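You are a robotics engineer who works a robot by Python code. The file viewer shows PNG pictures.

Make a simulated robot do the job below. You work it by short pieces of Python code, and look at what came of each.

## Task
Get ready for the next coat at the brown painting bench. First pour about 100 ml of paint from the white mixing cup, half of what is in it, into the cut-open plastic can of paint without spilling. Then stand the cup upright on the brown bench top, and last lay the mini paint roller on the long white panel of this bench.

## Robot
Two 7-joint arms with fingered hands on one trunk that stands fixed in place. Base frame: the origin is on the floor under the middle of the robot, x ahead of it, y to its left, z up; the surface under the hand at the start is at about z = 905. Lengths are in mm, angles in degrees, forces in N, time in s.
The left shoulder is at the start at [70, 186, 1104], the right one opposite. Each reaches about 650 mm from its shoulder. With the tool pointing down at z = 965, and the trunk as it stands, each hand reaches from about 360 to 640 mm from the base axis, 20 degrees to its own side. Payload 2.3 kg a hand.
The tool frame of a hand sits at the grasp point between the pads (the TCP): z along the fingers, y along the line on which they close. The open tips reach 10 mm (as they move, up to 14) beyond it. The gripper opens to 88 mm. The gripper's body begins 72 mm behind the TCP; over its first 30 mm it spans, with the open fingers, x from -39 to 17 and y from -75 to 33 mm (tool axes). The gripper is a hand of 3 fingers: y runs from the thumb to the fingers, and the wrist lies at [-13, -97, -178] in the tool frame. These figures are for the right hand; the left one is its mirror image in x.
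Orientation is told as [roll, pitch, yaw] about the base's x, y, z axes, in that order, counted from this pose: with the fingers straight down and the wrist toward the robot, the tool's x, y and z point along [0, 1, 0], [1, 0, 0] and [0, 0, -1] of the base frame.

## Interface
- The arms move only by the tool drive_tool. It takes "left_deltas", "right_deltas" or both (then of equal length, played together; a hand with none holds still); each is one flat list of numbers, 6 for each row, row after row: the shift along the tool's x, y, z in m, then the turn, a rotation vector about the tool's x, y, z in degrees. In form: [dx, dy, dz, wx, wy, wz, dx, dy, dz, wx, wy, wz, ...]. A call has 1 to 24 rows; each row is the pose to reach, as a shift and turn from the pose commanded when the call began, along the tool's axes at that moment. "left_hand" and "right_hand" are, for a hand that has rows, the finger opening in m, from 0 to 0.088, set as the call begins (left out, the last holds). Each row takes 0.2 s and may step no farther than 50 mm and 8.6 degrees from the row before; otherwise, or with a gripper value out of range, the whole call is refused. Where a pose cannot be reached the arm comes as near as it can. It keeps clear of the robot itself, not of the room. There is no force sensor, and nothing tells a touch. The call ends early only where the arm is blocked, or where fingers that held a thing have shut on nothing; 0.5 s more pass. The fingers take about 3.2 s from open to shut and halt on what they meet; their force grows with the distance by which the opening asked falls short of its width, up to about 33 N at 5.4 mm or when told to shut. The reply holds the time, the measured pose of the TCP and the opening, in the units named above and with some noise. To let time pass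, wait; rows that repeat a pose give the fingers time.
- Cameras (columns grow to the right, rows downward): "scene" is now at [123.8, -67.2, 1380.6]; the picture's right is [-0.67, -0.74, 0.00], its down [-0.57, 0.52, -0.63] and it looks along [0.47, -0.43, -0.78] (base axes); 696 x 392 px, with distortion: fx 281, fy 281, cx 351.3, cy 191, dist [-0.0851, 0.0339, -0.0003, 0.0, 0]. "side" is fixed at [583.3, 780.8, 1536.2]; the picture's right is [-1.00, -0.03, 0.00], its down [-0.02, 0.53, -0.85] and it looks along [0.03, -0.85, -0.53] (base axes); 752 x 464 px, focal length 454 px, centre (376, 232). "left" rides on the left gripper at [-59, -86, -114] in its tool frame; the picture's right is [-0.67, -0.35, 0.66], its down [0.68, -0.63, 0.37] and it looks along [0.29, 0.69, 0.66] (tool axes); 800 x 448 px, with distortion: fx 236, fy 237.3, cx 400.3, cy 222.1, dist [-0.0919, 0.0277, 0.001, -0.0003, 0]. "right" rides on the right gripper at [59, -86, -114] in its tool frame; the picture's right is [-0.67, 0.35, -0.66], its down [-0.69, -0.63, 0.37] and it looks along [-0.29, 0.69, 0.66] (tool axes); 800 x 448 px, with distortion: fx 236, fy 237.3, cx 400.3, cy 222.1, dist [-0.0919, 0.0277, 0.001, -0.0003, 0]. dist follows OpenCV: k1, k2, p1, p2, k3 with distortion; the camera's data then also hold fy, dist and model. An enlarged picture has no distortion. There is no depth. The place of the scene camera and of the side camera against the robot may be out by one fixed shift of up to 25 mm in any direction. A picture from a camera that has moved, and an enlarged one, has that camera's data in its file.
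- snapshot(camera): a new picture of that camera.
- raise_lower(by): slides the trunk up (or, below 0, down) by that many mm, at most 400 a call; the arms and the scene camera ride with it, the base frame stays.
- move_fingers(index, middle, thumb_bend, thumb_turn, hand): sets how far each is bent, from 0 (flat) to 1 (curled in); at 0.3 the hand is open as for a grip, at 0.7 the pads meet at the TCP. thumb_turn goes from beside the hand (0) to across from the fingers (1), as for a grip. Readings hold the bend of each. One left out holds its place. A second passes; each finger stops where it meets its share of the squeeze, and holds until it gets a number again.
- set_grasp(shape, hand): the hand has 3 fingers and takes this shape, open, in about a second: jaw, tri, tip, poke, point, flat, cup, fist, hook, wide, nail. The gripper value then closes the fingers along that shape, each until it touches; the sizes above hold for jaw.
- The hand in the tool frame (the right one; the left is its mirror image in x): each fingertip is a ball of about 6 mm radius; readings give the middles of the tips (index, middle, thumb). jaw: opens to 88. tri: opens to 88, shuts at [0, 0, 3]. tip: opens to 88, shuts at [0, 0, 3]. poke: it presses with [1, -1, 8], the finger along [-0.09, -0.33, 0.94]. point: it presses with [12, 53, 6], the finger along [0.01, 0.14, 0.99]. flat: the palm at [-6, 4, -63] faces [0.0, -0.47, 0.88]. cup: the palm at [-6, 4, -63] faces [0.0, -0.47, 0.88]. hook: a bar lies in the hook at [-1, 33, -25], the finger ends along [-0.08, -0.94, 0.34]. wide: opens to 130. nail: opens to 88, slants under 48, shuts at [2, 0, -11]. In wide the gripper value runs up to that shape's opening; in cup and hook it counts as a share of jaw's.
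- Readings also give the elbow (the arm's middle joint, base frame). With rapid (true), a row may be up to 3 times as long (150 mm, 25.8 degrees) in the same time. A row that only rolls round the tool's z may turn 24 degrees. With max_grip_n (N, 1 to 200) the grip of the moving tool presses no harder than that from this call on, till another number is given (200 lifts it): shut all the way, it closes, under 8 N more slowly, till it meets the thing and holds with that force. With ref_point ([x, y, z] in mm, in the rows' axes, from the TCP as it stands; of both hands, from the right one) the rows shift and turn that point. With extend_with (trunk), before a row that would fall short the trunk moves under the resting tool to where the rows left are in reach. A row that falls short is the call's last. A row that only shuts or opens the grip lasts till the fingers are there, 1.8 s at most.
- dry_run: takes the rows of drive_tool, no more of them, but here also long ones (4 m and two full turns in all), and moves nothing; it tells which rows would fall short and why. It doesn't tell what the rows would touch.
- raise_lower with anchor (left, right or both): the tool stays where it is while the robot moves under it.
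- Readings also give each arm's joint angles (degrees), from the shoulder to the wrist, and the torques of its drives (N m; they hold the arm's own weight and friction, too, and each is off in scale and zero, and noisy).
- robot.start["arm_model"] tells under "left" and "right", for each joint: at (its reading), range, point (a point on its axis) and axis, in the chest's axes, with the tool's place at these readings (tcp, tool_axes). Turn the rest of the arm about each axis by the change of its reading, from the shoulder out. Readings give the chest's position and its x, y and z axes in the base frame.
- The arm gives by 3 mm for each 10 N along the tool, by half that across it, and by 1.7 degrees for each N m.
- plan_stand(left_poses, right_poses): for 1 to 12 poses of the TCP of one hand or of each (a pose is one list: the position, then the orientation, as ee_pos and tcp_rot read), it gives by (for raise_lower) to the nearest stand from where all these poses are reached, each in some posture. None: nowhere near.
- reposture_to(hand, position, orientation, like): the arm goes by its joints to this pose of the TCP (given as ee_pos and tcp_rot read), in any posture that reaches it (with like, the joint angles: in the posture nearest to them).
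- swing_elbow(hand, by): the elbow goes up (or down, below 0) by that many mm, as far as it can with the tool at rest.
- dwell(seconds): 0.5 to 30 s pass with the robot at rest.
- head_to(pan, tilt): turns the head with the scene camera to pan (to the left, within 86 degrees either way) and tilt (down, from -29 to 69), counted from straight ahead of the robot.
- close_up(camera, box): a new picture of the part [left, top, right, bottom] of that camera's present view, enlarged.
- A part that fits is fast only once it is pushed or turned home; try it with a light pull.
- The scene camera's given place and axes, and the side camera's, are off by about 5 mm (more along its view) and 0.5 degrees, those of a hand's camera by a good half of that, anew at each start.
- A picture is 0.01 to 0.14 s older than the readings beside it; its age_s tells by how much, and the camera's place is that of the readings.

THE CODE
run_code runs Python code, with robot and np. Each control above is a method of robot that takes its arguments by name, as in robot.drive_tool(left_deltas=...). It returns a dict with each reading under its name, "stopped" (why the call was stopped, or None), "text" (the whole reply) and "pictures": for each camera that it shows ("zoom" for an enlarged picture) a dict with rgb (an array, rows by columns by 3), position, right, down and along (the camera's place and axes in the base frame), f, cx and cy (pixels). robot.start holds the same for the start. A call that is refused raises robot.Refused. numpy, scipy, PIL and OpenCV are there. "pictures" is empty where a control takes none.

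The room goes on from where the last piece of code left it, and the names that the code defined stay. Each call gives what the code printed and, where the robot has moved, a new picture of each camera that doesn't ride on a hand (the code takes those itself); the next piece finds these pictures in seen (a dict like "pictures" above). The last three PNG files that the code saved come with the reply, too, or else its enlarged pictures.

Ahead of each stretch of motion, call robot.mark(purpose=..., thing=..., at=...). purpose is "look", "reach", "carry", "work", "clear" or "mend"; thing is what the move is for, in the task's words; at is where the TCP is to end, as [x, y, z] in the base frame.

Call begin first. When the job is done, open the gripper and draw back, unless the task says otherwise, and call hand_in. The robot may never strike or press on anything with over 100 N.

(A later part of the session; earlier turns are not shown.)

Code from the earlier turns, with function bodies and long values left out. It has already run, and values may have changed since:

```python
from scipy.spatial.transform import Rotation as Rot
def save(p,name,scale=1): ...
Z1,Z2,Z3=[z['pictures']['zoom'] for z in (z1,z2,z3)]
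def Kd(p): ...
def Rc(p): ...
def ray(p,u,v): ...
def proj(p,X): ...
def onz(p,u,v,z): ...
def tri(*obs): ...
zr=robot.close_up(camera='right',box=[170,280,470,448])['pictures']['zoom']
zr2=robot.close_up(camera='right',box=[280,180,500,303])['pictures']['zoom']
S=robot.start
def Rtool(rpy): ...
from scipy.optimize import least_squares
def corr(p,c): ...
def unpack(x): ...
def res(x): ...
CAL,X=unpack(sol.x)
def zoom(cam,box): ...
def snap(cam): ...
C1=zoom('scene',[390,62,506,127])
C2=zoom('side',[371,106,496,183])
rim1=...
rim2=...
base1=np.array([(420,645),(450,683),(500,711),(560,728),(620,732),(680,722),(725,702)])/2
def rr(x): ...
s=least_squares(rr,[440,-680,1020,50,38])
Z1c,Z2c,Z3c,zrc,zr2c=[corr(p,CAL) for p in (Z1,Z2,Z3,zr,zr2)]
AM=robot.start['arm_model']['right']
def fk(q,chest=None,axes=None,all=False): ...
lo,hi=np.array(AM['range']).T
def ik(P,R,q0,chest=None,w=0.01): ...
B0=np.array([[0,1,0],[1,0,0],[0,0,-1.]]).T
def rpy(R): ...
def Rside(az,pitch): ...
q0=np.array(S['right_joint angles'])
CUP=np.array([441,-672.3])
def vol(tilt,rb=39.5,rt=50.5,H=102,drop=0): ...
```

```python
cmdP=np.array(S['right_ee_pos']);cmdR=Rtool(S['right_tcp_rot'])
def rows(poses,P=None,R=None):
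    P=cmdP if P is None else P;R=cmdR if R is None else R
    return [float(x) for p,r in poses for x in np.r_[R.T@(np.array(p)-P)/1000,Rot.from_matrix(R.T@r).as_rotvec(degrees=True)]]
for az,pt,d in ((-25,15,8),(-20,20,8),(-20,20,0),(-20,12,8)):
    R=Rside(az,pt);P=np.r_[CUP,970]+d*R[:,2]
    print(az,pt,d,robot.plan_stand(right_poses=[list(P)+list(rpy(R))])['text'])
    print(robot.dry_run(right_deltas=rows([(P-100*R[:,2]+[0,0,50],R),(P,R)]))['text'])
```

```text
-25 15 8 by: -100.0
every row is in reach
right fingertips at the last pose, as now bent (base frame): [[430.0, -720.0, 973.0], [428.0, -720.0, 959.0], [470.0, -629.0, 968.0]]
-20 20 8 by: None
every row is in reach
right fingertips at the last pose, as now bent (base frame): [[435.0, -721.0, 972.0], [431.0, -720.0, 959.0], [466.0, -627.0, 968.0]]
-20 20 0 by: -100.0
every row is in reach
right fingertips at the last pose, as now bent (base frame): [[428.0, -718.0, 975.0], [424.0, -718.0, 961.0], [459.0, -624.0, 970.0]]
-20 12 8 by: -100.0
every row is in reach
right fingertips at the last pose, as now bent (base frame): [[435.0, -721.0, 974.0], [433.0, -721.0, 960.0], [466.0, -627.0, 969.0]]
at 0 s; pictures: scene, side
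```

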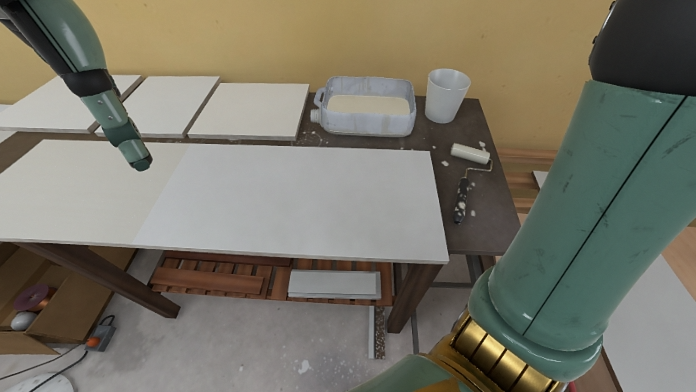

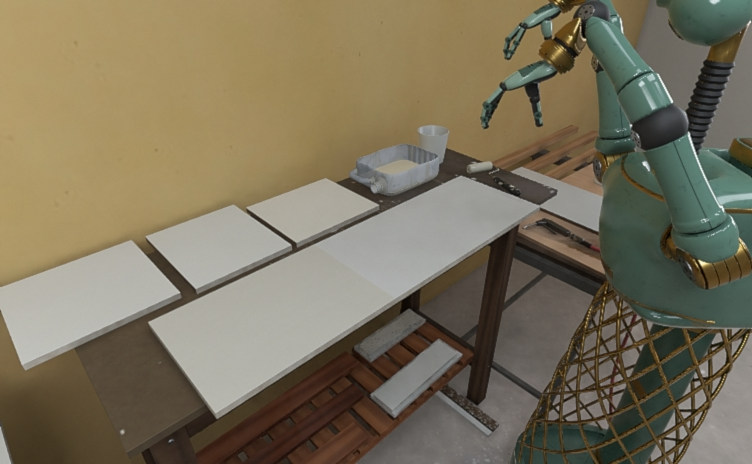

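```python
BOXS=[335,130,460,207]
L0s=zoom('side',BOXS); L0c=zoom('scene',[305,72,421,137]); L0l=zoom('left',[570,0,750,101])
U=np.array([1,1,0])/2**.5;W=np.array([1,-1,0])/2**.5;EZ=np.array([0,0,1.])
RG=Rside(-26,20); PG=np.r_[CUP,967]+8*RG[:,2]
LIP0=np.r_[CUP,1010.4]+52*U
def pourpose(tilt,lip):
    Rt=Rot.from_rotvec(np.cross(EZ,U)*np.radians(tilt)).as_matrix()
    return np.array(lip)+Rt@(PG-LIP0),Rt@RG
def uwz(u,w,z): return u*U+w*W+z*EZ
PRE=PG-95*RG[:,2]+[0,0,25]
path=[(PRE,RG),(PG,RG),(PG+[0,0,95],RG),pourpose(20,uwz(-20,770,1085)),pourpose(45,uwz(30,760,1040)),pourpose(55,uwz(35,760,1025)),pourpose(68,uwz(35,760,1010))]
print(robot.dry_run(right_deltas=rows(path))['text'])
q=np.array([90,65,35,60,35,30,10.])
for P,R in path:
    q,e=ik(P,R,q);print(P,rpy(R),q,round(e,1),fk(q,all=True)[2][[3,5]].ravel())
from scipy.spatial.transform import Slerp
print('cartesian')
q=q0.copy();sl=Slerp([0,1],Rot.from_matrix([cmdR,RG]))
for t in np.linspace(0,1,21):
    q,e=ik(cmdP+(PRE-cmdP)*t,sl(t).as_matrix(),q)
    if round(t*20)%2==0:print(q,round(e,1),fk(q,all=True)[2][[3,5]].ravel())
qpre,e=ik(PRE,RG,np.array([90,65,35,60,35,30,10.]))
print('joint')
for t in np.linspace(0,1,11):
    P,R,pts=fk(q0+(qpre-q0)*t,all=True);print(P,R[:,2]*100,pts[3],P@W)
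```

```text
every row is in reach
right fingertips at the last pose, as now bent (base frame): [[528.0, -582.0, 1083.0], [516.0, -590.0, 1080.0], [525.0, -536.0, 995.0]]
[ 367.5 -636.5 1021.8] [  70.    0. -116.] [105.3 100.6  69.8  90.   13.   54.8 -17.3] 0.0 [  52.7 -415.2 1090.6  255.8 -474.2 1070.6]
[ 447.8 -675.6  964.3] [  70.    0. -116.] [80.6 67.  70.2 38.1 18.5 31.4  0.5] 0.0 [ 176.9 -388.5 1078.1  336.  -513.4 1013.1]
[ 447.8 -675.6 1059.3] [  70.    0. -116.] [100.   73.4  75.2  47.5  28.1  40.3 -28.6] 0.0 [ 157.  -399.2 1113.   336.  -513.4 1108.1]
[ 491.3 -607.7 1058.6] [  63.2  -18.9 -114.9] [ 99.7  65.6  70.4  59.4  14.6  60.7 -27.7] 0.0 [ 184.6 -385.6 1115.3  389.8 -435.2 1092.2]
[ 515.8 -569.1 1042.4] [  52.  -42. -109.] [ 95.4  55.3  63.   57.    6.8  70.3 -35.3] 0.0 [ 217.8 -362.8 1107.3  421.1 -389.8 1051.7]
[ 520.4 -564.5 1039.1] [  45.1  -50.8 -104. ] [ 94.   52.5  60.   54.3   4.2  71.1 -39.6] 0.0 [ 226.1 -355.6 1103.1  426.1 -384.8 1037.9]
[ 523.8 -561.1 1038.7] [ 31.1 -61.2 -92.4] [ 93.   50.   55.8  51.8   0.8  71.6 -45.8] 0.0 [ 232.4 -349.4 1099.1  428.3 -382.6 1023.8]
cartesian
[ 168.6    9.7  -83.1   34.8 -126.6  115.   129.7] 0.0 [ 116.8 -247.6 1320.4  161.7 -378.6 1481.5]
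[ 168.7    3.6  -86.3   58.9 -124.8   99.9  125. ] 0.0 [ 116.3 -223.6 1325.9  150.1 -399.9 1439.5]
[ 167.8    1.9  -87.9   74.4 -119.7   87.4  123.5] 0.0 [ 119.3 -216.8 1326.3  141.7 -416.4 1395.5]
[ 166.6    2.2  -88.    86.5 -112.2   76.   122. ] 0.0 [ 124.1 -218.2 1325.   137.5 -428.7 1350.4]
[ 165.2    4.2  -86.5   96.  -102.2   65.5  119.7] 0.0 [ 129.6 -225.9 1322.3  138.3 -437.5 1305. ]
[163.6   7.6 -83.4 103.  -89.   56.3 115.6] 0.0 [ 136.1 -239.3 1317.6  144.5 -443.7 1260.2]
[160.5  12.3 -79.2 107.3 -71.6  49.9 109.9] 0.0 [ 147.3 -257.  1308.6  156.5 -448.4 1216.8]
[154.4  17.2 -74.3 108.5 -51.9  47.4 105.4] 0.0 [ 167.5 -275.3 1292.2  174.  -452.7 1175.5]
[146.1  21.8 -68.2 106.2 -33.   45.6 104.6] 0.0 [ 191.5 -291.  1268.8  196.9 -457.7 1137.1]
[136.6  25.5 -61.2 100.1 -15.4  41.6 106.1] 0.0 [ 214.3 -303.2 1239.8  224.4 -464.5 1102. ]
[125.6  28.3 -54.8  89.9   1.7  34.4 108.2] 0.0 [ 234.7 -311.2 1205.2  255.9 -474.2 1070.6]
joint
[ 254.8 -362.9 1304.3] [   0.4   -0.3 -100. ] [ 116.8 -240.9 1322.2] 436.81894355092714
[ 336.8 -353.7 1267.7] [ 19.9  19.6 -96. ] [ 142.9 -274.9 1303.1] 488.23341620941346
[ 398.9 -339.1 1249.7] [ 41.9  47.  -77.6] [ 163.  -305.3 1277.3] 521.7874502015951
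[ 442.5 -343.4 1249.4] [ 62.3  65.4 -42.9] [ 175.7 -331.9 1247.3] 555.715950409434
[ 469.8 -380.5 1251. ] [79.3 60.9 -2.8] [ 180.3 -354.7 1215.3] 601.2842697846112
[ 480.7 -445.7 1235.2] [90.6 33.3 26. ] [ 176.6 -374.  1183.7] 655.0257231533292
[ 474.1 -519.8 1193.2] [94.4 -4.4 32.6] [ 164.8 -389.8 1154.4] 702.7965591320639
[ 452.8 -581.5 1132.2] [ 91.5 -35.7  18.8] [ 145.5 -402.2 1129.2] 731.3511011269368
[ 423.7 -619.1 1070.9] [ 86.1 -50.7  -4.2] [ 119.5 -410.9 1109.3] 737.3885650906394
[ 394.2 -634.4 1029.7] [ 83.  -50.2 -24.2] [  88.  -415.5 1096.2] 727.3710561154378
[ 367.5 -636.5 1021.8] [ 84.5 -41.2 -34.2] [  52.7 -415.2 1090.6] 709.9257073166626
at 0 s; pictures: scene, side, 031_zoom.png, 032_zoom.png, 033_zoom.png
```

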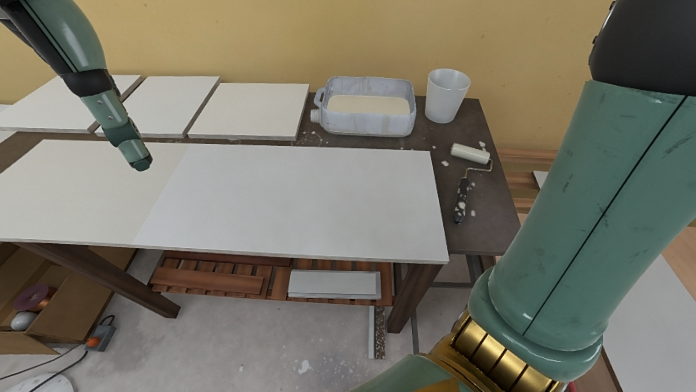

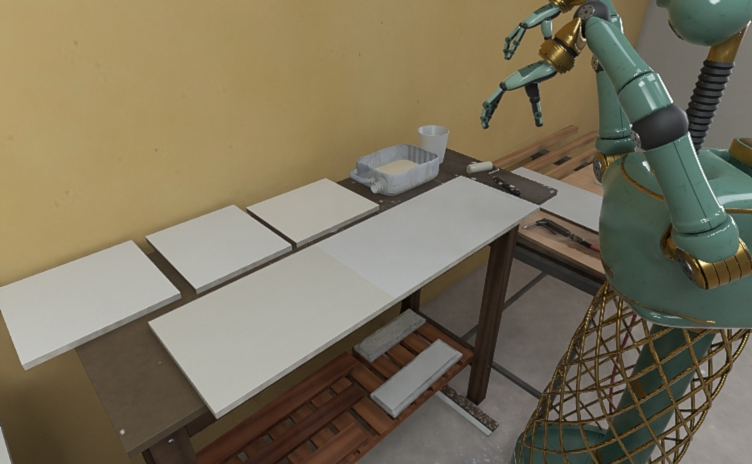

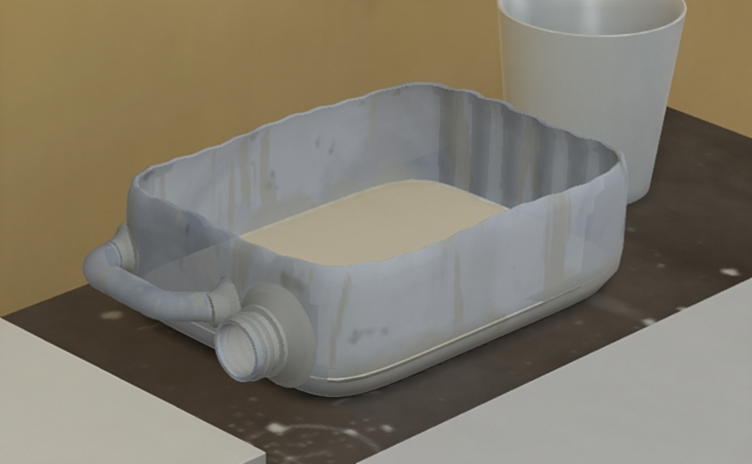

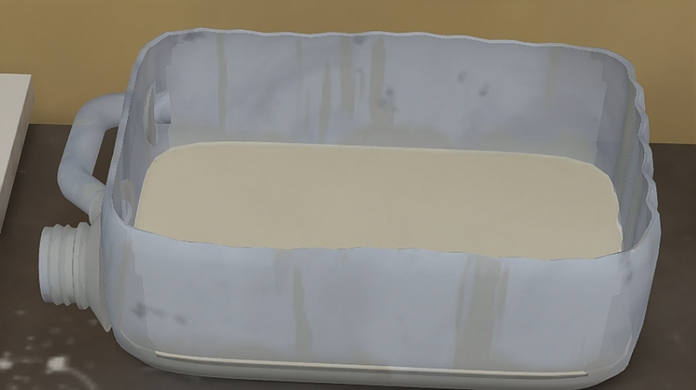

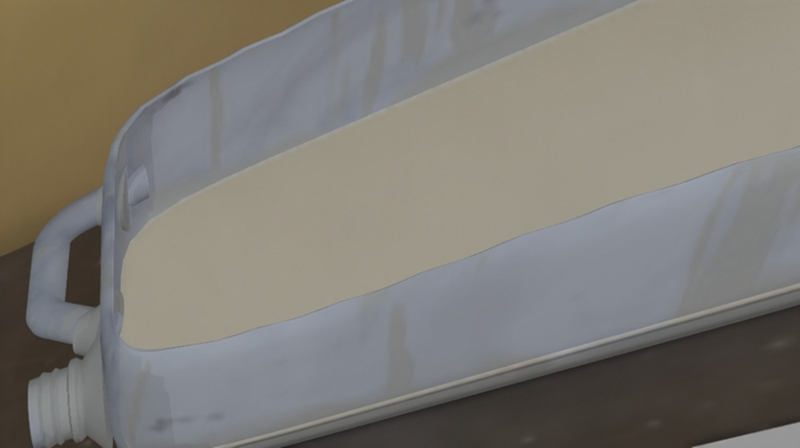

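```python
H1=zoom('right',[320,150,620,380]); H2=zoom('side',[470,0,595,77]); H3=zoom('side',[465,40,615,133])
print(H1['rgb'].shape)
```

```text
(448, 800, 3)
at 0 s; pictures: 036_zoom.png, 037_zoom.png, 038_zoom.png
```

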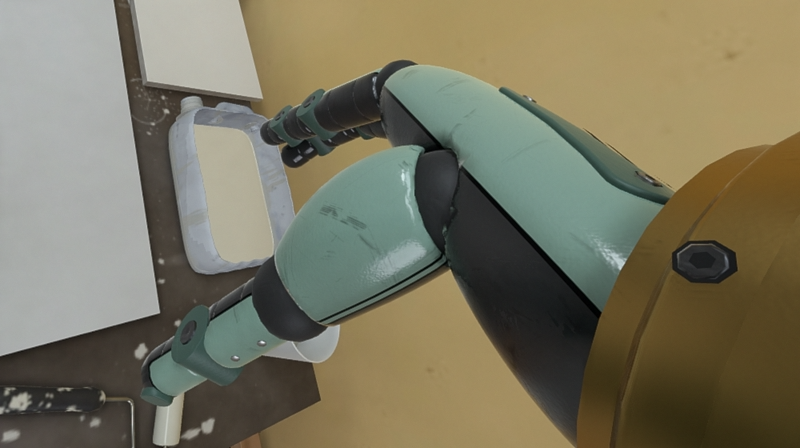

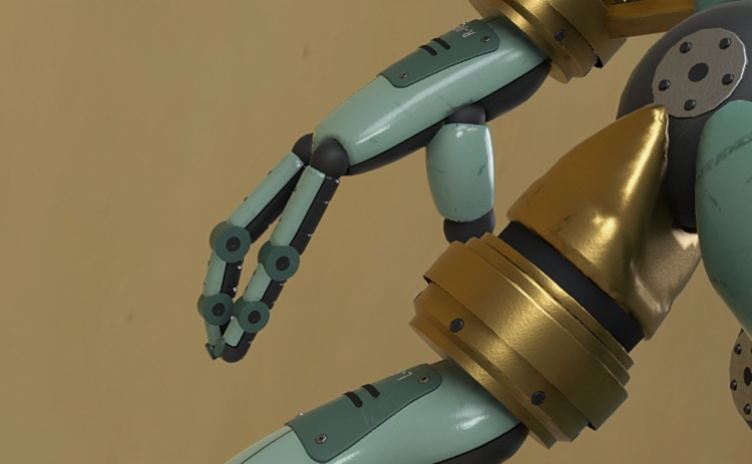

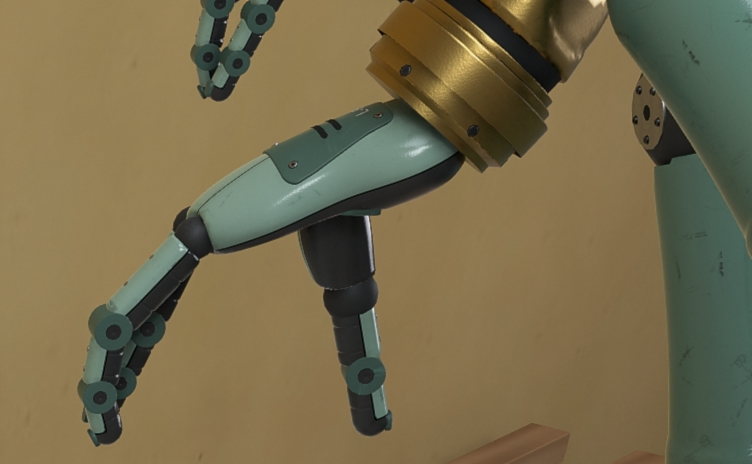

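```python
Pr=np.array(S['right_ee_pos']);Rr=Rtool(S['right_tcp_rot'])
def tl(X): return Rr.T@(X-Pr)
HP={}
for n,a,b in (('iMCP',(400,84),(329,158)),('tCMC',(425,205),(465,125)),('tMCP',(292,298),(469,226)),('itip',(274,133),(234,346)),('iPIP',(318,116),(279,260))):
    X_,e=tri((H1,*a),(H2,*b));HP[n]=tl(X_);print(n,HP[n],e)
def onx(p,u,v,x):
    o,r=ray(p,u,v);o=tl(o);r=Rr.T@r;return o+r*(x-o[0])/r[0]
for n,uv,x in(('mMCP',(310,150),-12),('mPIP',(231,241),-10),('palm1',(360,173),5),('palm2',(400,157),5),('ring',(570,78),-8)): HP[n]=onx(H2,*uv,x);print(n,HP[n])
rad=dict(iMCP=8,tCMC=13,tMCP=10,itip=6,iPIP=8,mMCP=8,mPIP=8,palm1=0,palm2=0,ring=0)
HP['iprox']=(HP['iMCP']+HP['iPIP'])/2;rad['iprox']=7;HP['tmeta']=(HP['tCMC']+HP['tMCP'])/2;rad['tmeta']=14
for pt,d in((20,8),(20,4),(20,0),(16,8),(16,4)):
    R=Rside(-26,pt);P=np.r_[CUP,967]+d*R[:,2];o={}
    for n,x in HP.items():
        Y=P+R@x;o[n]=round(float(np.linalg.norm(Y[:2]-CUP)-(41.3+10.7*(Y[2]-905)/105)-rad[n]),1)
    print(pt,d,o)
```

```text
iMCP [  7.4  23.1 -66.6] [0.9 0.9]
tCMC [  6.5 -26.4 -78.2] [1. 1.]
tMCP [  0.7 -36.8 -42.4] [0.5 0.5]
itip [ 3.1 47.6  2. ] [0.3 0.3]
iPIP [  5.4  35.5 -29.9] [0.8 0.8]
mMCP [-12.   26.1 -67.7]
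mPIP [-10.   51.8 -35. ]
palm1 [  5.   10.1 -62. ]
palm2 [  5.   -4.  -67.7]
ring [ -8.  -66.7 -93.9]
20 8 {'iMCP': -0.9, 'tCMC': 5.3, 'tMCP': -10.1, 'itip': -4.9, 'iPIP': -16.8, 'mMCP': 9.1, 'mPIP': 3.7, 'palm1': 0.0, 'palm2': 4.3, 'ring': 57.0, 'iprox': -10.5, 'tmeta': -6.4}
20 4 {'iMCP': 2.4, 'tCMC': 8.7, 'tMCP': -7.7, 'itip': -5.7, 'iPIP': -15.0, 'mMCP': 12.4, 'mPIP': 5.4, 'palm1': 3.6, 'palm2': 7.9, 'ring': 59.9, 'iprox': -7.7, 'tmeta': -3.4}
20 0 {'iMCP': 5.7, 'tCMC': 12.1, 'tMCP': -5.2, 'itip': -6.2, 'iPIP': -13.1, 'mMCP': 15.8, 'mPIP': 7.4, 'palm1': 7.1, 'palm2': 11.6, 'ring': 62.7, 'iprox': -4.7, 'tmeta': -0.3}
16 8 {'iMCP': 1.1, 'tCMC': 7.6, 'tMCP': -9.4, 'itip': -4.9, 'iPIP': -16.3, 'mMCP': 10.0, 'mPIP': 3.8, 'palm1': 1.9, 'palm2': 6.3, 'ring': 58.7, 'iprox': -9.2, 'tmeta': -4.9}
16 4 {'iMCP': 4.5, 'tCMC': 11.1, 'tMCP': -6.8, 'itip': -5.7, 'iPIP': -14.4, 'mMCP': 13.4, 'mPIP': 5.7, 'palm1': 5.5, 'palm2': 10.1, 'ring': 61.6, 'iprox': -6.3, 'tmeta': -1.8}
at 0 s; pictures: none, as the robot has not moved
```

```python
def hd(az): return np.array([np.cos(np.radians(az)),np.sin(np.radians(az)),0])
def rv(ax,deg): return Rot.from_rotvec(np.array(ax)/np.linalg.norm(ax)*np.radians(deg)).as_matrix()
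def grasp(az,pt,roll,D):
    R=rv(hd(az),roll)@Rside(az,pt)
    pinch=np.r_[CUP,1010.4-D]+hd(az-90)*(51-0.1*D)
    return pinch-R@np.array([0,-.5,3]),R
SH=np.array([70.4,-186.4,1103.8]);WR=np.array([-13,-97,-178.])
for az in (-15,-20,-25,-30):
    for pt in (40,45,50):
        P,R=grasp(az,pt,7,22);print(az,pt,P,R[:,1]*100,round(np.linalg.norm(P+R@WR-SH),1))
AZ=-20;PG,RG=grasp(AZ,45,7,22)
CUP0=np.r_[CUP,1010.4]
def pourpose(tilt,lip,yaw=0,d0=AZ+90):
    Rt=rv(EZ,yaw)@rv(np.cross(EZ,hd(d0)),tilt)
    return np.array(lip)+Rt@(PG-(CUP0+52*hd(d0))),Rt@RG
PRE=PG-45*RG[:,2]+[0,0,30]
path=[(PRE,RG),(PG,RG),(PG+[0,0,105],RG),pourpose(25,uwz(-45,758,1085),3),pourpose(45,uwz(-5,752,1052),5),pourpose(55,uwz(0,752,1038),5),pourpose(70,uwz(0,752,1018),5)]
print(robot.dry_run(right_deltas=rows(path))['text'])
q=q0.copy();sl=Slerp([0,1],Rot.from_matrix([cmdR,RG]))
print(np.degrees(Rot.from_matrix(cmdR.T@RG).magnitude()))
for t in np.linspace(0,1,21):
    q,e=ik(cmdP+(PRE-cmdP)*t,sl(t).as_matrix(),q)
for P,R in path:
    q,e=ik(P,R,q);print(P,rpy(R),q,round(e,1),fk(q,all=True)[2][[3,5]].ravel(),round(np.linalg.norm(P+R@WR-SH),1))
```

```text
-15 40 [ 426.  -719.5  990.3] [-25.7 -95.9 -12.2] 478.1
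-15 45 [ 426.1 -719.6  990.4] [-25.7 -95.9 -12.2] 486.3
-15 50 [ 426.3 -719.7  990.6] [-25.7 -95.9 -12.2] 495.6
-20 40 [ 421.9 -718.1  990.3] [-33.9 -93.3 -12.2] 471.7
-20 45 [ 422.1 -718.1  990.4] [-33.9 -93.3 -12.2] 480.6
-20 50 [ 422.2 -718.2  990.6] [-33.9 -93.3 -12.2] 490.5
-25 40 [ 418.  -716.2  990.3] [-41.9 -90.  -12.2] 466.7
-25 45 [ 418.1 -716.3  990.4] [-41.9 -90.  -12.2] 476.0
-25 50 [ 418.3 -716.4  990.6] [-41.9 -90.  -12.2] 486.5
-30 40 [ 414.2 -714.   990.3] [-49.6 -86.  -12.2] 463.0
-30 45 [ 414.4 -714.2  990.4] [-49.6 -86.  -12.2] 472.8
-30 50 [ 414.5 -714.3  990.6] [-49.6 -86.  -12.2] 483.7
right hand would fall short: row 1, 2, 3, 4, 5 (row 1: joint 7 at its end (1 is at the shoulder); short by 111.0 mm and 29.0 degrees; another posture of the arm reaches the last pose; with extend_with the robot looks for a place from which the rows are in reach)
right fingertips at the last pose, as now bent (base frame): [[515.0, -602.0, 1152.0], [503.0, -609.0, 1148.0], [522.0, -560.0, 1063.0]]
118.64359344869986
[ 390.8 -710.9 1052. ] [  45.    7. -110.] [131.8  44.9 -53.2  54.  -90.   10.1 172. ] 47.1 [ 190.9 -360.8 1192.8  262.7 -550.8 1130.6] 464.6
[ 422.1 -718.1  990.4] [  45.    7. -110.] [115.   50.8 -35.7  42.3 -90.    3.7 172. ] 50.1 [ 199.9 -372.1 1143.6  290.  -551.3 1073.6] 480.6
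[ 422.1 -718.1 1095.4] [  45.    7. -110.] [132.5  43.3 -50.8  50.3 -90.    6.7 172. ] 67.7 [ 194.1 -356.2 1197.2  281.2 -544.2 1150.5] 494.9
[ 472.8 -663.3 1109.8] [  45.  -18. -107.] [113.2  44.5  -3.3  12.1 -58.1 -34.4  94.8] 7.1 [ 228.6 -347.6 1146.6  374.8 -496.7 1185.9] 450.7
[ 503.9 -617.7 1109.7] [  45.  -38. -105.] [ 98.   35.4 -14.    2.  -66.1 -37.6 109.2] 11.6 [ 255.  -323.4 1107.1  426.1 -443.  1146.4] 426.8
[ 510.4 -603.2 1109.7] [  45.  -48. -105.] [ 93.2  32.4 -24.    2.  -72.4 -40.4 121.2] 16.5 [ 259.4 -316.8 1093.1  440.7 -424.9 1117.5] 421.0
[ 515.9 -582.9 1106.6] [  45.  -63. -105.] [ 85.3  29.7 -36.6   2.  -81.3 -47.3 136. ] 19.5 [ 260.3 -311.5 1069.7  449.4 -408.2 1066.8] 416.6
at 0 s; pictures: scene, side
```

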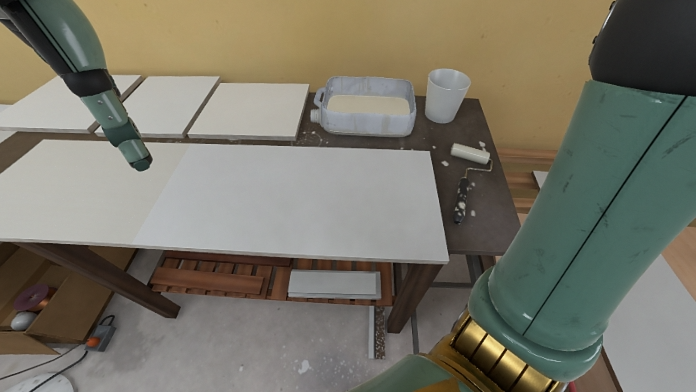

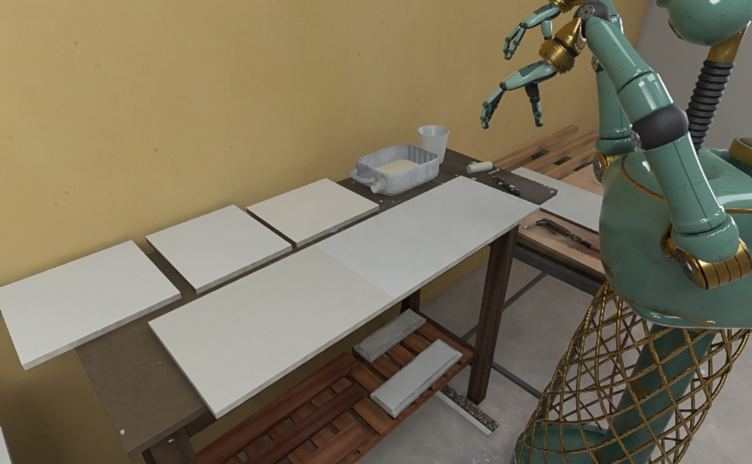

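```python
def grasp(gaz,rho,D):
    y=-hd(gaz);z=-EZ;R=np.array([np.cross(y,z),y,z]).T
    R=rv(np.cross(z,y),rho)@R
    pinch=np.r_[CUP,1010.4-D]+hd(gaz)*(51-0.1*D)
    return pinch-R@np.array([0,-.5,3]),R
GAZ=130;PG,RG=grasp(GAZ,19,36)
def pourpose(tilt,lip,yaw=0,d0=GAZ-100):
    Rt=rv(EZ,yaw)@rv(np.cross(EZ,hd(d0)),tilt)
    return np.array(lip)+Rt@(PG-(CUP0+52*hd(d0))),Rt@RG
PRE=PG-75*RG[:,2]
path=[(PRE,RG),(PG,RG),(PG+[0,10,100],RG),pourpose(20,uwz(-30,765,1095),12),pourpose(45,uwz(15,758,1055),20),pourpose(55,uwz(20,758,1038),20),pourpose(70,uwz(20,758,1018),20)]
print(robot.dry_run(right_deltas=rows(path))['text'])
q=q0.copy();sl=Slerp([0,1],Rot.from_matrix([cmdR,RG]))
print(np.degrees(Rot.from_matrix(cmdR.T@RG).magnitude()))
for t in np.linspace(0,1,21):
    q,e=ik(cmdP+(PRE-cmdP)*t,sl(t).as_matrix(),q)
    if round(t*20)%2==0:print(q,round(e,1),fk(q,all=True)[2][[3,5]].ravel())
for qq in (q,np.array([110,80,20,60,0,40,60.]),np.array([90,65,60,60,0,40,10.])):
  print()
  for P,R in path:
    qq,e=ik(P,R,qq);print(P,rpy(R),qq,round(e,1),fk(qq,all=True)[2][[3,5]].ravel(),round(np.linalg.norm(P+R@WR-SH),1))
```

```text
every row is in reach
right fingertips at the last pose, as now bent (base frame): [[527.0, -545.0, 1057.0], [526.0, -551.0, 1069.0], [433.0, -514.0, 1066.0]]
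53.21111629553691
[ 168.6    9.7  -83.1   34.8 -126.6  115.   129.7] 0.0 [ 116.8 -247.6 1320.4  161.7 -378.6 1481.5]
[ 166.6    5.4  -85.    50.7 -127.3  103.6  123.2] 0.0 [ 124.7 -230.8 1322.7  169.2 -392.5 1453. ]
[ 164.     4.   -85.7   60.7 -126.    93.7  119.8] 0.0 [ 134.7 -225.3 1321.   177.8 -406.  1424.1]
[ 161.     4.2  -85.6   67.9 -123.4   84.4  117.7] 0.0 [ 145.8 -225.8 1317.3  187.5 -419.1 1394.9]
[ 157.8    5.4  -84.8   73.  -119.8   75.6  116.3] 0.0 [ 157.5 -230.6 1311.8  198.4 -432.  1365.5]
[ 154.4    7.5  -83.3   76.3 -115.6   67.2  115.4] 0.0 [ 169.7 -238.7 1304.4  210.5 -444.8 1335.8]
[ 150.6   10.3  -81.2   77.8 -110.9   59.1  114.8] 0.0 [ 181.8 -249.6 1294.6  223.7 -457.6 1305.9]
[ 146.5   13.8  -78.4   77.5 -106.    51.4  114.8] 0.0 [ 193.8 -262.8 1282.   238.2 -470.4 1275.8]
[ 141.8   17.8  -75.2   75.2 -101.2   44.2  115.6] 0.0 [ 205.5 -277.6 1265.8  253.9 -483.5 1245.6]
[136.   22.3 -71.9  70.5 -96.9  37.5 117.8] 0.0 [ 216.7 -293.5 1245.1  270.7 -496.8 1215.3]
[128.6  27.2 -68.8  63.1 -94.2  31.7 123.1] 0.0 [ 227.  -309.9 1218.   288.7 -510.5 1184.9]

[ 394.5 -616.9 1048.3] [ -0. -19. -50.] [128.6  27.2 -68.8  63.1 -94.2  31.7 123.1] 0.0 [ 227.  -309.9 1218.   288.7 -510.5 1184.9] 399.0
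[ 410.2 -635.6  977.4] [ -0. -19. -50.] [115.6  36.1 -58.5  52.3 -87.3  25.6 118.9] 0.0 [ 231.8 -337.  1167.9  304.4 -529.2 1114. ] 415.1
[ 410.2 -625.6 1077.4] [ -0. -19. -50.] [ 123.6   30.3  -76.6   47.3 -100.4   39.7  141.1] 0.0 [ 228.5 -321.1 1202.3  304.3 -519.2 1214. ] 421.4
[ 437.6 -572.6 1084.6] [-20.4 -14.5 -32.1] [ 122.    15.   -76.6   57.9 -104.7   38.2  127.4] 0.0 [ 255.6 -267.  1213.5  348.4 -457.7 1226.1] 407.3
[ 468.  -545.6 1074.3] [-44.5  -6.6 -19.6] [ 111.4    3.7  -80.1   59.6 -110.9   31.4  123. ] 0.0 [ 283.  -223.6 1183.   401.5 -399.2 1198.1] 404.7
[ 474.4 -538.7 1068.5] [-53.9  -3.  -18.8] [ 104.4   -0.1  -85.6   58.9 -115.4   30.3  128.2] 0.0 [ 292.5 -208.7 1158.8  421.  -376.7 1178.3] 405.8
[ 480.8 -531.1 1063.4] [-67.9   2.5 -18.8] [  93.8   -3.4  -95.5   56.3 -122.8   30.9  136.4] 0.0 [ 299.5 -195.7 1121.1  443.7 -349.6 1146.3] 409.6

[ 394.5 -616.9 1048.3] [ -0. -19. -50.] [156.1  45.4 -33.9  63.1 -34.  -15.2  16.7] 0.0 [ 149.3 -358.2 1234.6  288.7 -510.6 1185. ] 399.0
[ 410.2 -635.6  977.4] [ -0. -19. -50.] [136.9  54.2 -21.7  52.3 -33.1  -9.8  15.5] 0.0 [ 172.9 -376.8 1181.8  304.4 -529.3 1114.1] 415.1
[ 410.2 -625.6 1077.4] [ -0. -19. -50.] [150.5  48.2 -23.4  47.2 -33.  -27.1  11.1] 0.0 [ 160.7 -362.9 1220.1  304.4 -519.3 1214.1] 421.4
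[ 437.6 -572.6 1084.6] [-20.4 -14.5 -32.1] [148.2  34.7 -25.2  57.9 -39.2 -26.5   8.2] 0.0 [ 184.5 -324.5 1247.9  348.5 -457.8 1226.2] 407.3
[ 468.  -545.6 1074.3] [-44.5  -6.6 -19.6] [135.1  20.3 -29.7  59.5 -46.4 -24.3  10.4] 0.0 [ 233.3 -276.2 1238.9  401.6 -399.2 1198.2] 404.7
[ 474.4 -538.7 1068.5] [-53.9  -3.  -18.8] [128.4  14.1 -33.8  58.8 -48.9 -25.5  14.4] 0.0 [ 253.7 -254.3 1224.7  421.1 -376.7 1178.4] 405.8
[ 480.8 -531.1 1063.4] [-67.9   2.5 -18.8] [119.1   7.5 -38.9  56.3 -53.2 -29.8  17.5] 0.0 [ 275.6 -230.4 1197.6  443.8 -349.6 1146.3] 409.6

[ 394.5 -616.9 1048.3] [ -0. -19. -50.] [ 118.9   84.5   80.2   63.1   57.    58.2 -149.1] 0.0 [ 111.3 -411.9 1121.8  288.6 -510.5 1184.9] 399.0
[ 410.2 -635.6  977.4] [ -0. -19. -50.] [ 104.6   80.6   73.9   52.4   64.4   39.6 -144.9] 0.0 [ 129.6 -408.4 1112.5  304.3 -529.3 1114. ] 415.1
[ 410.2 -625.6 1077.4] [ -0. -19. -50.] [ 121.7   74.8   79.7   47.4   61.8   57.8 -157.3] 0.0 [ 142.5 -401.1 1143.3  304.3 -519.3 1214. ] 421.4
[ 437.6 -572.6 1084.6] [-20.4 -14.5 -32.1] [ 122.6   69.2   75.9   58.    56.2   66.5 -163.7] 0.0 [ 159.6 -392.3 1153.9  348.4 -457.8 1226.1] 407.3
[ 468.  -545.6 1074.3] [-44.5  -6.6 -19.6] [ 117.6   59.2   68.9   59.6   47.8   68.6 -168.8] 0.0 [ 194.4 -371.9 1159.2  401.5 -399.3 1198.1] 404.7
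[ 474.4 -538.7 1068.5] [-53.9  -3.  -18.8] [ 114.9   54.7   65.5   58.9   43.3   70.9 -168.5] 0.0 [ 210.1 -360.8 1157.9  420.9 -376.7 1178.4] 405.8
[ 480.8 -531.1 1063.4] [-67.9   2.5 -18.8] [ 110.7   48.1   60.4   56.4   37.8   74.1 -169.9] 0.0 [ 231.4 -343.1 1152.3  443.7 -349.6 1146.3] 409.6
at 0 s; pictures: scene, side
```

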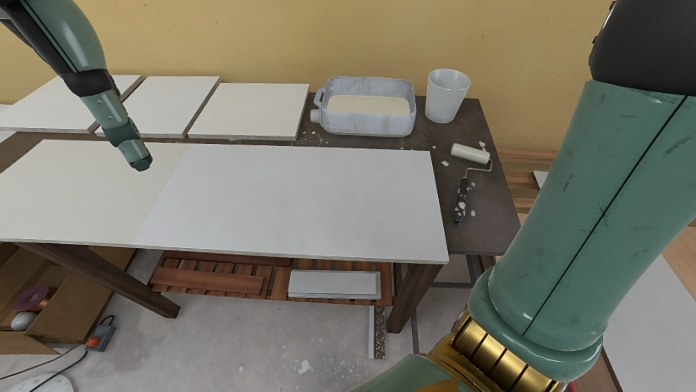

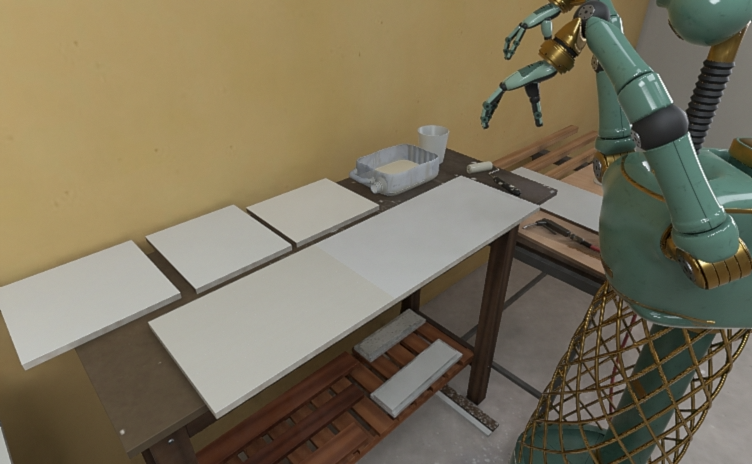

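```python
def ease(n,a=.25):
    t=(np.arange(1,n+1))/n;v=1/(1-a)
    return np.where(t<a,v*t*t/(2*a),np.where(t>1-a,1-v*(1-t)**2/(2*a),v*(t-a/2)))
def line(P,R,n,a=.25):
    sl=Slerp([0,1],Rot.from_matrix([cmdR,R]));return [(cmdP+(P-cmdP)*t,sl(min(t,1)).as_matrix()) for t in ease(n,a)]
def show(r):
    print({k:r[k] for k in ('stopped','clock','right_ee_pos','right_tcp_rot','right_gripper_width','right_fingertips','right_joint angles','right_joint torques','right_elbow','chest position') if k in r})
def go(poses,hand=None,**kw):
    global cmdP,cmdR,last
    a=dict(right_deltas=rows(poses),**kw)
    if hand is not None:a['right_hand']=hand
    last=robot.drive_tool(**a)
    if last['stopped']: print(last['text']);cmdP=np.array(last['right_ee_pos']);cmdR=Rtool(last['right_tcp_rot'])
    else: cmdP,cmdR=np.array(poses[-1][0]),poses[-1][1]
    show(last);print('cmd',cmdP,rpy(cmdR));return last
PRE=PG+70*EZ+10*hd(GAZ)
robot.mark(purpose='reach',thing='white mixing cup',at=[float(x) for x in PG])
go(line(PRE,RG,15),hand=0.034)
A1=snap('right');save(A1,'a1.png',1.5)
c=proj(A1,np.r_[CUP,975])[0];print(c)
A2=zoom('right',[int(c[0]-160),int(c[1]-90),int(c[0]+160),min(448,int(c[1]+90))]);save(A2,'a2.png',2)
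A3=zoom('side',[355,85,505,178]);save(A3,'a3.png',1.5)
```

```text
{'stopped': None, 'clock': 4.2, 'right_ee_pos': [404.4, -626.2, 1048.6], 'right_tcp_rot': [0.2, -19.1, -49.9], 'right_gripper_width': 32.5, 'right_fingertips': [[4.8, 23.0, 3.9], [-9.9, 22.6, 2.4], [-0.1, -22.9, 2.3]], 'right_joint angles': [122.7, 27.5, -74.7, 58.7, -88.4, 36.8, 126.6], 'right_joint torques': [4.18, -3.37, -2.12, -2.21, 0.19, -0.26, 0.08], 'right_elbow': [235.8, -312.7, 1203.5], 'chest position': [4.3, -3.6, 1102.7]}
cmd [ 403.8 -627.9 1047.4] [  0. -19. -50.]
[347.6 264.8]
at 4 s; pictures: scene, side, a1.png, a2.png, a3.png
```

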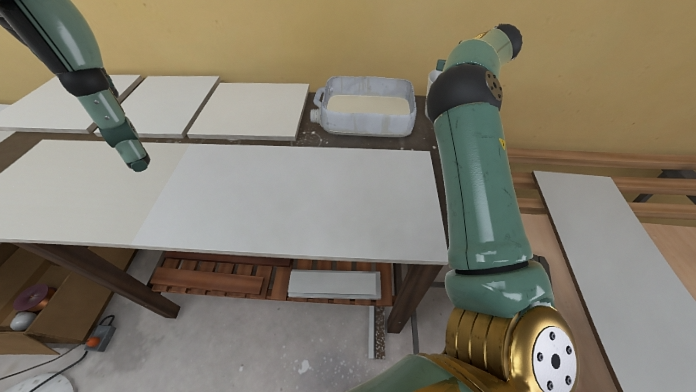

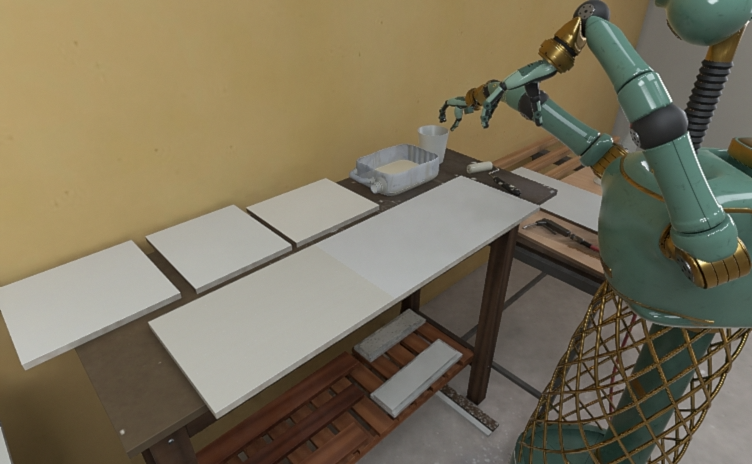

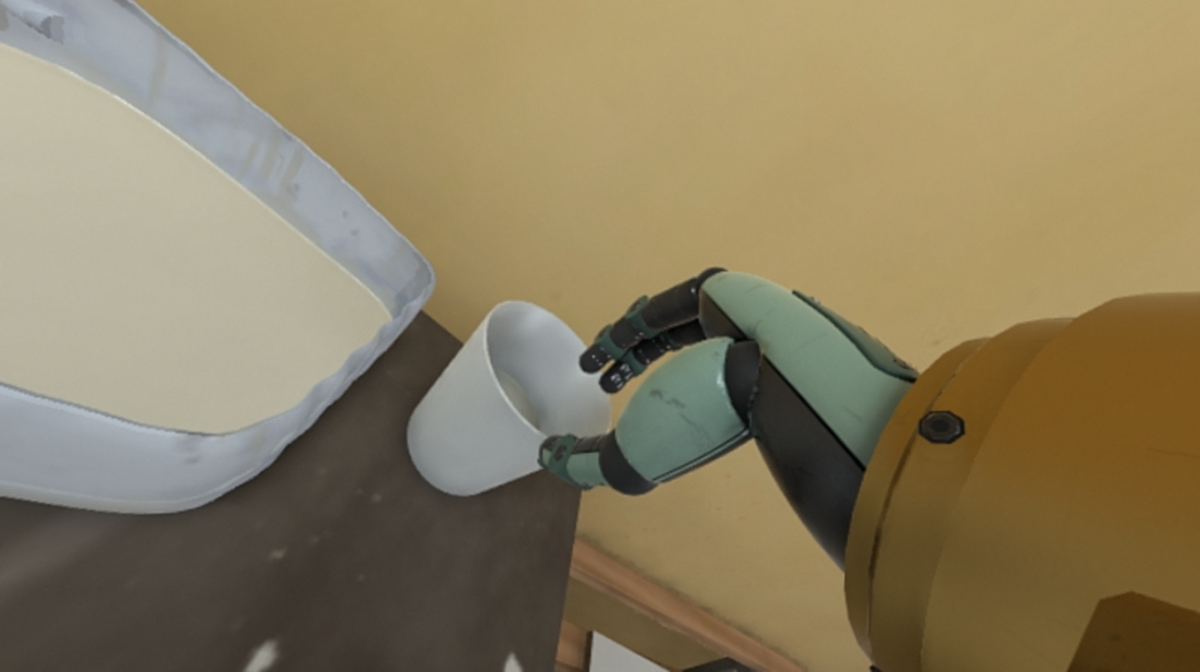

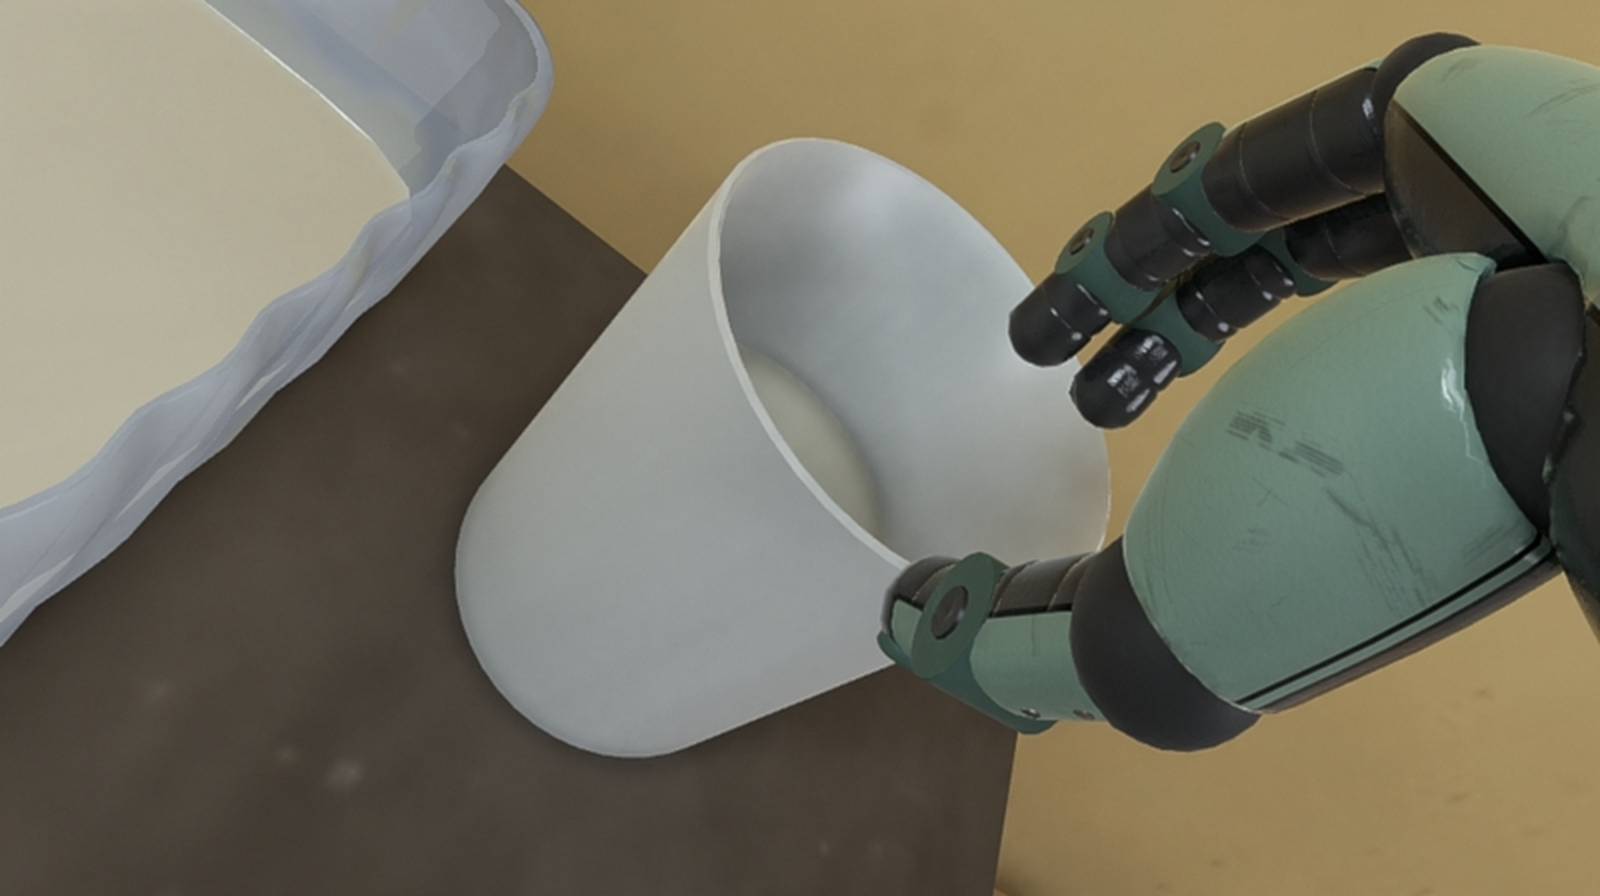

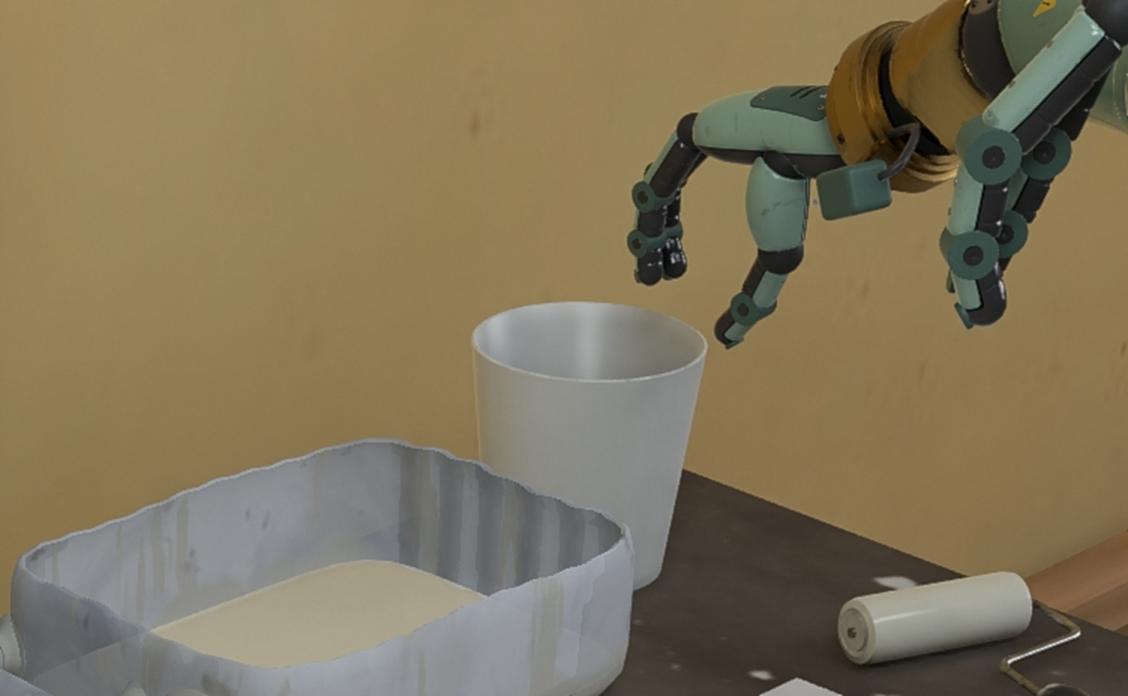

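```python
rim3=np.array([(803,137),(765,147),(732,175),(712,215),(708,260),(718,325),(742,390),(780,457),(830,520),(880,562),(860,147),(920,178),(980,226),(1025,275),(1108,450),(1110,500)])/2
base3=np.array([(457,585),(470,635),(500,685),(545,728),(595,752),(640,757),(460,530)])/2
rim4=np.array([(472,340),(490,319),(530,306),(580,302),(640,308),(685,323),(708,347),(690,367),(650,379),(600,382),(540,376),(495,362)])/1.5
sil=[(A2,np.array([(700,213),(650,272),(600,337),(540,410),(490,474),(700,741),(780,710),(860,678)])/2),(C1,np.array([(450,260),(440,350),(428,470),(416,580),(920,328),(870,430),(810,548),(760,645)])/2),(C2,np.array([(566,340),(572,440),(930,355),(905,480),(875,625)])/2)]
def conedist(p,u,v,c,ax,rb,rt,H):
    o,r=ray(p,u,v);t0=(c-o)@r;t=np.linspace(t0-130,t0+130,1301);Y=o+t[:,None]*r-c
    h=Y@ax;rho=np.linalg.norm(Y-h[:,None]*ax,axis=1);return np.min(rho-(rb+(rt-rb)*h/H))
def rr(x):
    r=[]
    off=lambda p:(x[6:8] if p is C1 else x[8:10] if (p is C2 or p is A3) else np.zeros(2))
    for p,pts in ((C1,rim1),(C2,rim2),(A2,rim3),(A3,rim4)):
        for u,v in pts: r.append(np.linalg.norm(onz(p,u,v,x[2])[:2]-x[:2]-off(p))-x[3])
    for p,pts in ((C1,base1),(A2,base3)):
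        for u,v in pts: r.append(np.linalg.norm(onz(p,u,v,x[5])[:2]-x[:2]-off(p))-x[4])
    for p,pts in sil:
        for u,v in pts: r.append(conedist(p,u,v,np.r_[x[:2]+off(p),x[5]],EZ,x[4],x[3],x[2]-x[5]))
    return np.r_[r,x[6:10]/6]
s=least_squares(rr,[441,-672,1010,52,41,906,0,0,0,0]); print(s.x,rr(s.x))
xf=s.x
rimin=np.array([(720,260),(730,322),(754,386),(790,448),(838,510),(886,551)])/2
print([round(np.linalg.norm(onz(A2,u,v,xf[2])[:2]-xf[:2]),1) for u,v in rimin])
pl=np.array([(750,348),(790,371),(830,410),(860,455),(878,500),(882,530)])/2
for z in (940,943,946,949): print(z,[round(np.linalg.norm(onz(A2,u,v,z)[:2]-xf[:2]),1) for u,v in pl], xf[4]+(xf[3]-xf[4])*(z-xf[5])/(xf[2]-xf[5]))
Pr=np.array(last['right_ee_pos']);Rr=Rtool(last['right_tcp_rot'])
for n,a,b in (('itip',(1045,328),(649,271)),('iDIP',(1105,272),(646,242)),('iPIP',(1210,195),(652,194)),('mtip',(1112,392),(674,265)),('ttip',(925,600),(727,332)),('tIP',(985,635),(750,308)),('tMCP',(1175,640),(781,254))):
    X_,e=tri((A2,a[0]/2,a[1]/2),(A3,b[0]/1.5,b[1]/1.5));print(n,tl(X_),e)
```

```text
[ 441.9 -671.9 1008.9   52.2   40.   902.9   -0.2   -2.7   -1.2   -5.1] [-0.   0.   0.3  0.2  0.3  1.   0.5 -0.6 -0.5 -0.1  0.2  0.1  0.2  0.2  0.1  0.1 -0.1 -0.1 -0.1 -0.3 -0.5  0.9  0.4 -0.5 -0.7 -0.4 -0.4 -0.   0.2  0.4 -0.2
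  0.3  0.3 -0.2 -0.5 -0.2 -0.3 -0.2  0.1  0.5  1.2  1.1  0.3 -0.2 -0.3  0.1  0.4 -0.2 -0.  -1.3 -0.4  0.4  0.3 -0.5 -0.1 -0.3  0.1 -0.3 -0.4 -0.1  0.1  0.9
  0.5  0.1 -0.3 -0.4  0.5 -0.1 -0.6 -0.9 -0.6 -0.3 -0.2  0.4 -0.2  0.3  0.1  0.5  0.5 -0.2  0.1  0.2 -0.1 -0.1 -0.3 -0.3 -0.1  0.3  0.3  0.2 -0.3 -0.2 -0.4
  0.   0.3 -0.  -0.5 -0.2 -0.9]
[np.float64(49.5), np.float64(49.4), np.float64(49.5), np.float64(49.7), np.float64(50.5), np.float64(50.6)]
940 [np.float64(49.0), np.float64(50.1), np.float64(50.0), np.float64(49.6), np.float64(48.7), np.float64(47.1)] 44.24666630671891
943 [np.float64(45.9), np.float64(46.5), np.float64(46.3), np.float64(45.9), np.float64(45.3), np.float64(44.0)] 44.5913019730968
946 [np.float64(42.8), np.float64(43.0), np.float64(42.5), np.float64(42.2), np.float64(41.9), np.float64(41.0)] 44.93593763947469
949 [np.float64(39.9), np.float64(39.6), np.float64(38.8), np.float64(38.5), np.float64(38.6), np.float64(38.1)] 45.28057330585258
itip [ 5.  20.4  2.5] [0.9 0.9]
iDIP [ 5.3 27.2 -7.8] [0.8 0.8]
iPIP [  5.7  32.8 -27.7] [1.1 1.1]
mtip [-10.1  20.3   2.6] [0.6 0.6]
ttip [  2.9 -26.6   1.3] [0. 0.]
tIP [  2.8 -33.3 -15.1] [0.4 0.4]
tMCP [  1.8 -37.1 -44. ] [0.6 0.6]
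at 4 s; pictures: none, as the robot has not moved
```

```python
CUP=np.array([442.5,-673.3]);ZR=1009.5;CUP0=np.r_[CUP,ZR]
D=43
PG=np.r_[CUP,ZR-D]+hd(GAZ)*(51.1-0.115*D)-RG@np.array([0,-.5,3])
robot.mark(purpose='reach',thing='white mixing cup',at=[float(x) for x in PG])
go(line(PG,RG,7),hand=0.022)
go([(PG,RG)],hand=0.0)
B1=snap('right');save(B1,'a1.png',1.5)
B3=zoom('side',[355,85,505,178]);save(B3,'a3.png',1.5)
print(last['right_bend'])
```

```text
{'stopped': None, 'clock': 6.0, 'right_ee_pos': [413.1, -636.9, 970.7], 'right_tcp_rot': [0.2, -19.1, -49.9], 'right_gripper_width': 21.9, 'right_fingertips': [[5.3, 17.1, 2.4], [-9.3, 16.7, 3.3], [-0.2, -16.4, 1.6]], 'right_joint angles': [112.4, 33.6, -63.0, 55.0, -76.9, 28.8, 115.0], 'right_joint torques': [4.4, -1.98, -1.81, -2.12, 0.16, -0.14, 0.08], 'right_elbow': [241.6, -331.5, 1165.9], 'chest position': [4.5, -3.9, 1102.7]}
cmd [ 412.5 -637.6  969.5] [ -0. -19. -50.]
{'stopped': None, 'clock': 8.0, 'right_ee_pos': [413.3, -636.6, 970.4], 'right_tcp_rot': [0.1, -19.1, -49.9], 'right_gripper_width': 0.7, 'right_fingertips': [[5.0, 4.6, 3.4], [-7.5, 5.9, 2.9], [-0.6, -6.5, 1.7]], 'right_joint angles': [112.4, 33.4, -63.0, 55.3, -76.8, 28.7, 114.7], 'right_joint torques': [5.54, -3.26, -1.86, -2.05, 0.43, -0.27, 0.03], 'right_elbow': [237.2, -328.6, 1165.1], 'chest position': [5.3, -4.3, 1104.3]}
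cmd [ 412.5 -637.6  969.5] [ -0. -19. -50.]
[0.7, 0.7, 0.69, 1.0]
at 8 s; pictures: scene, side, a1.png, a3.png
```

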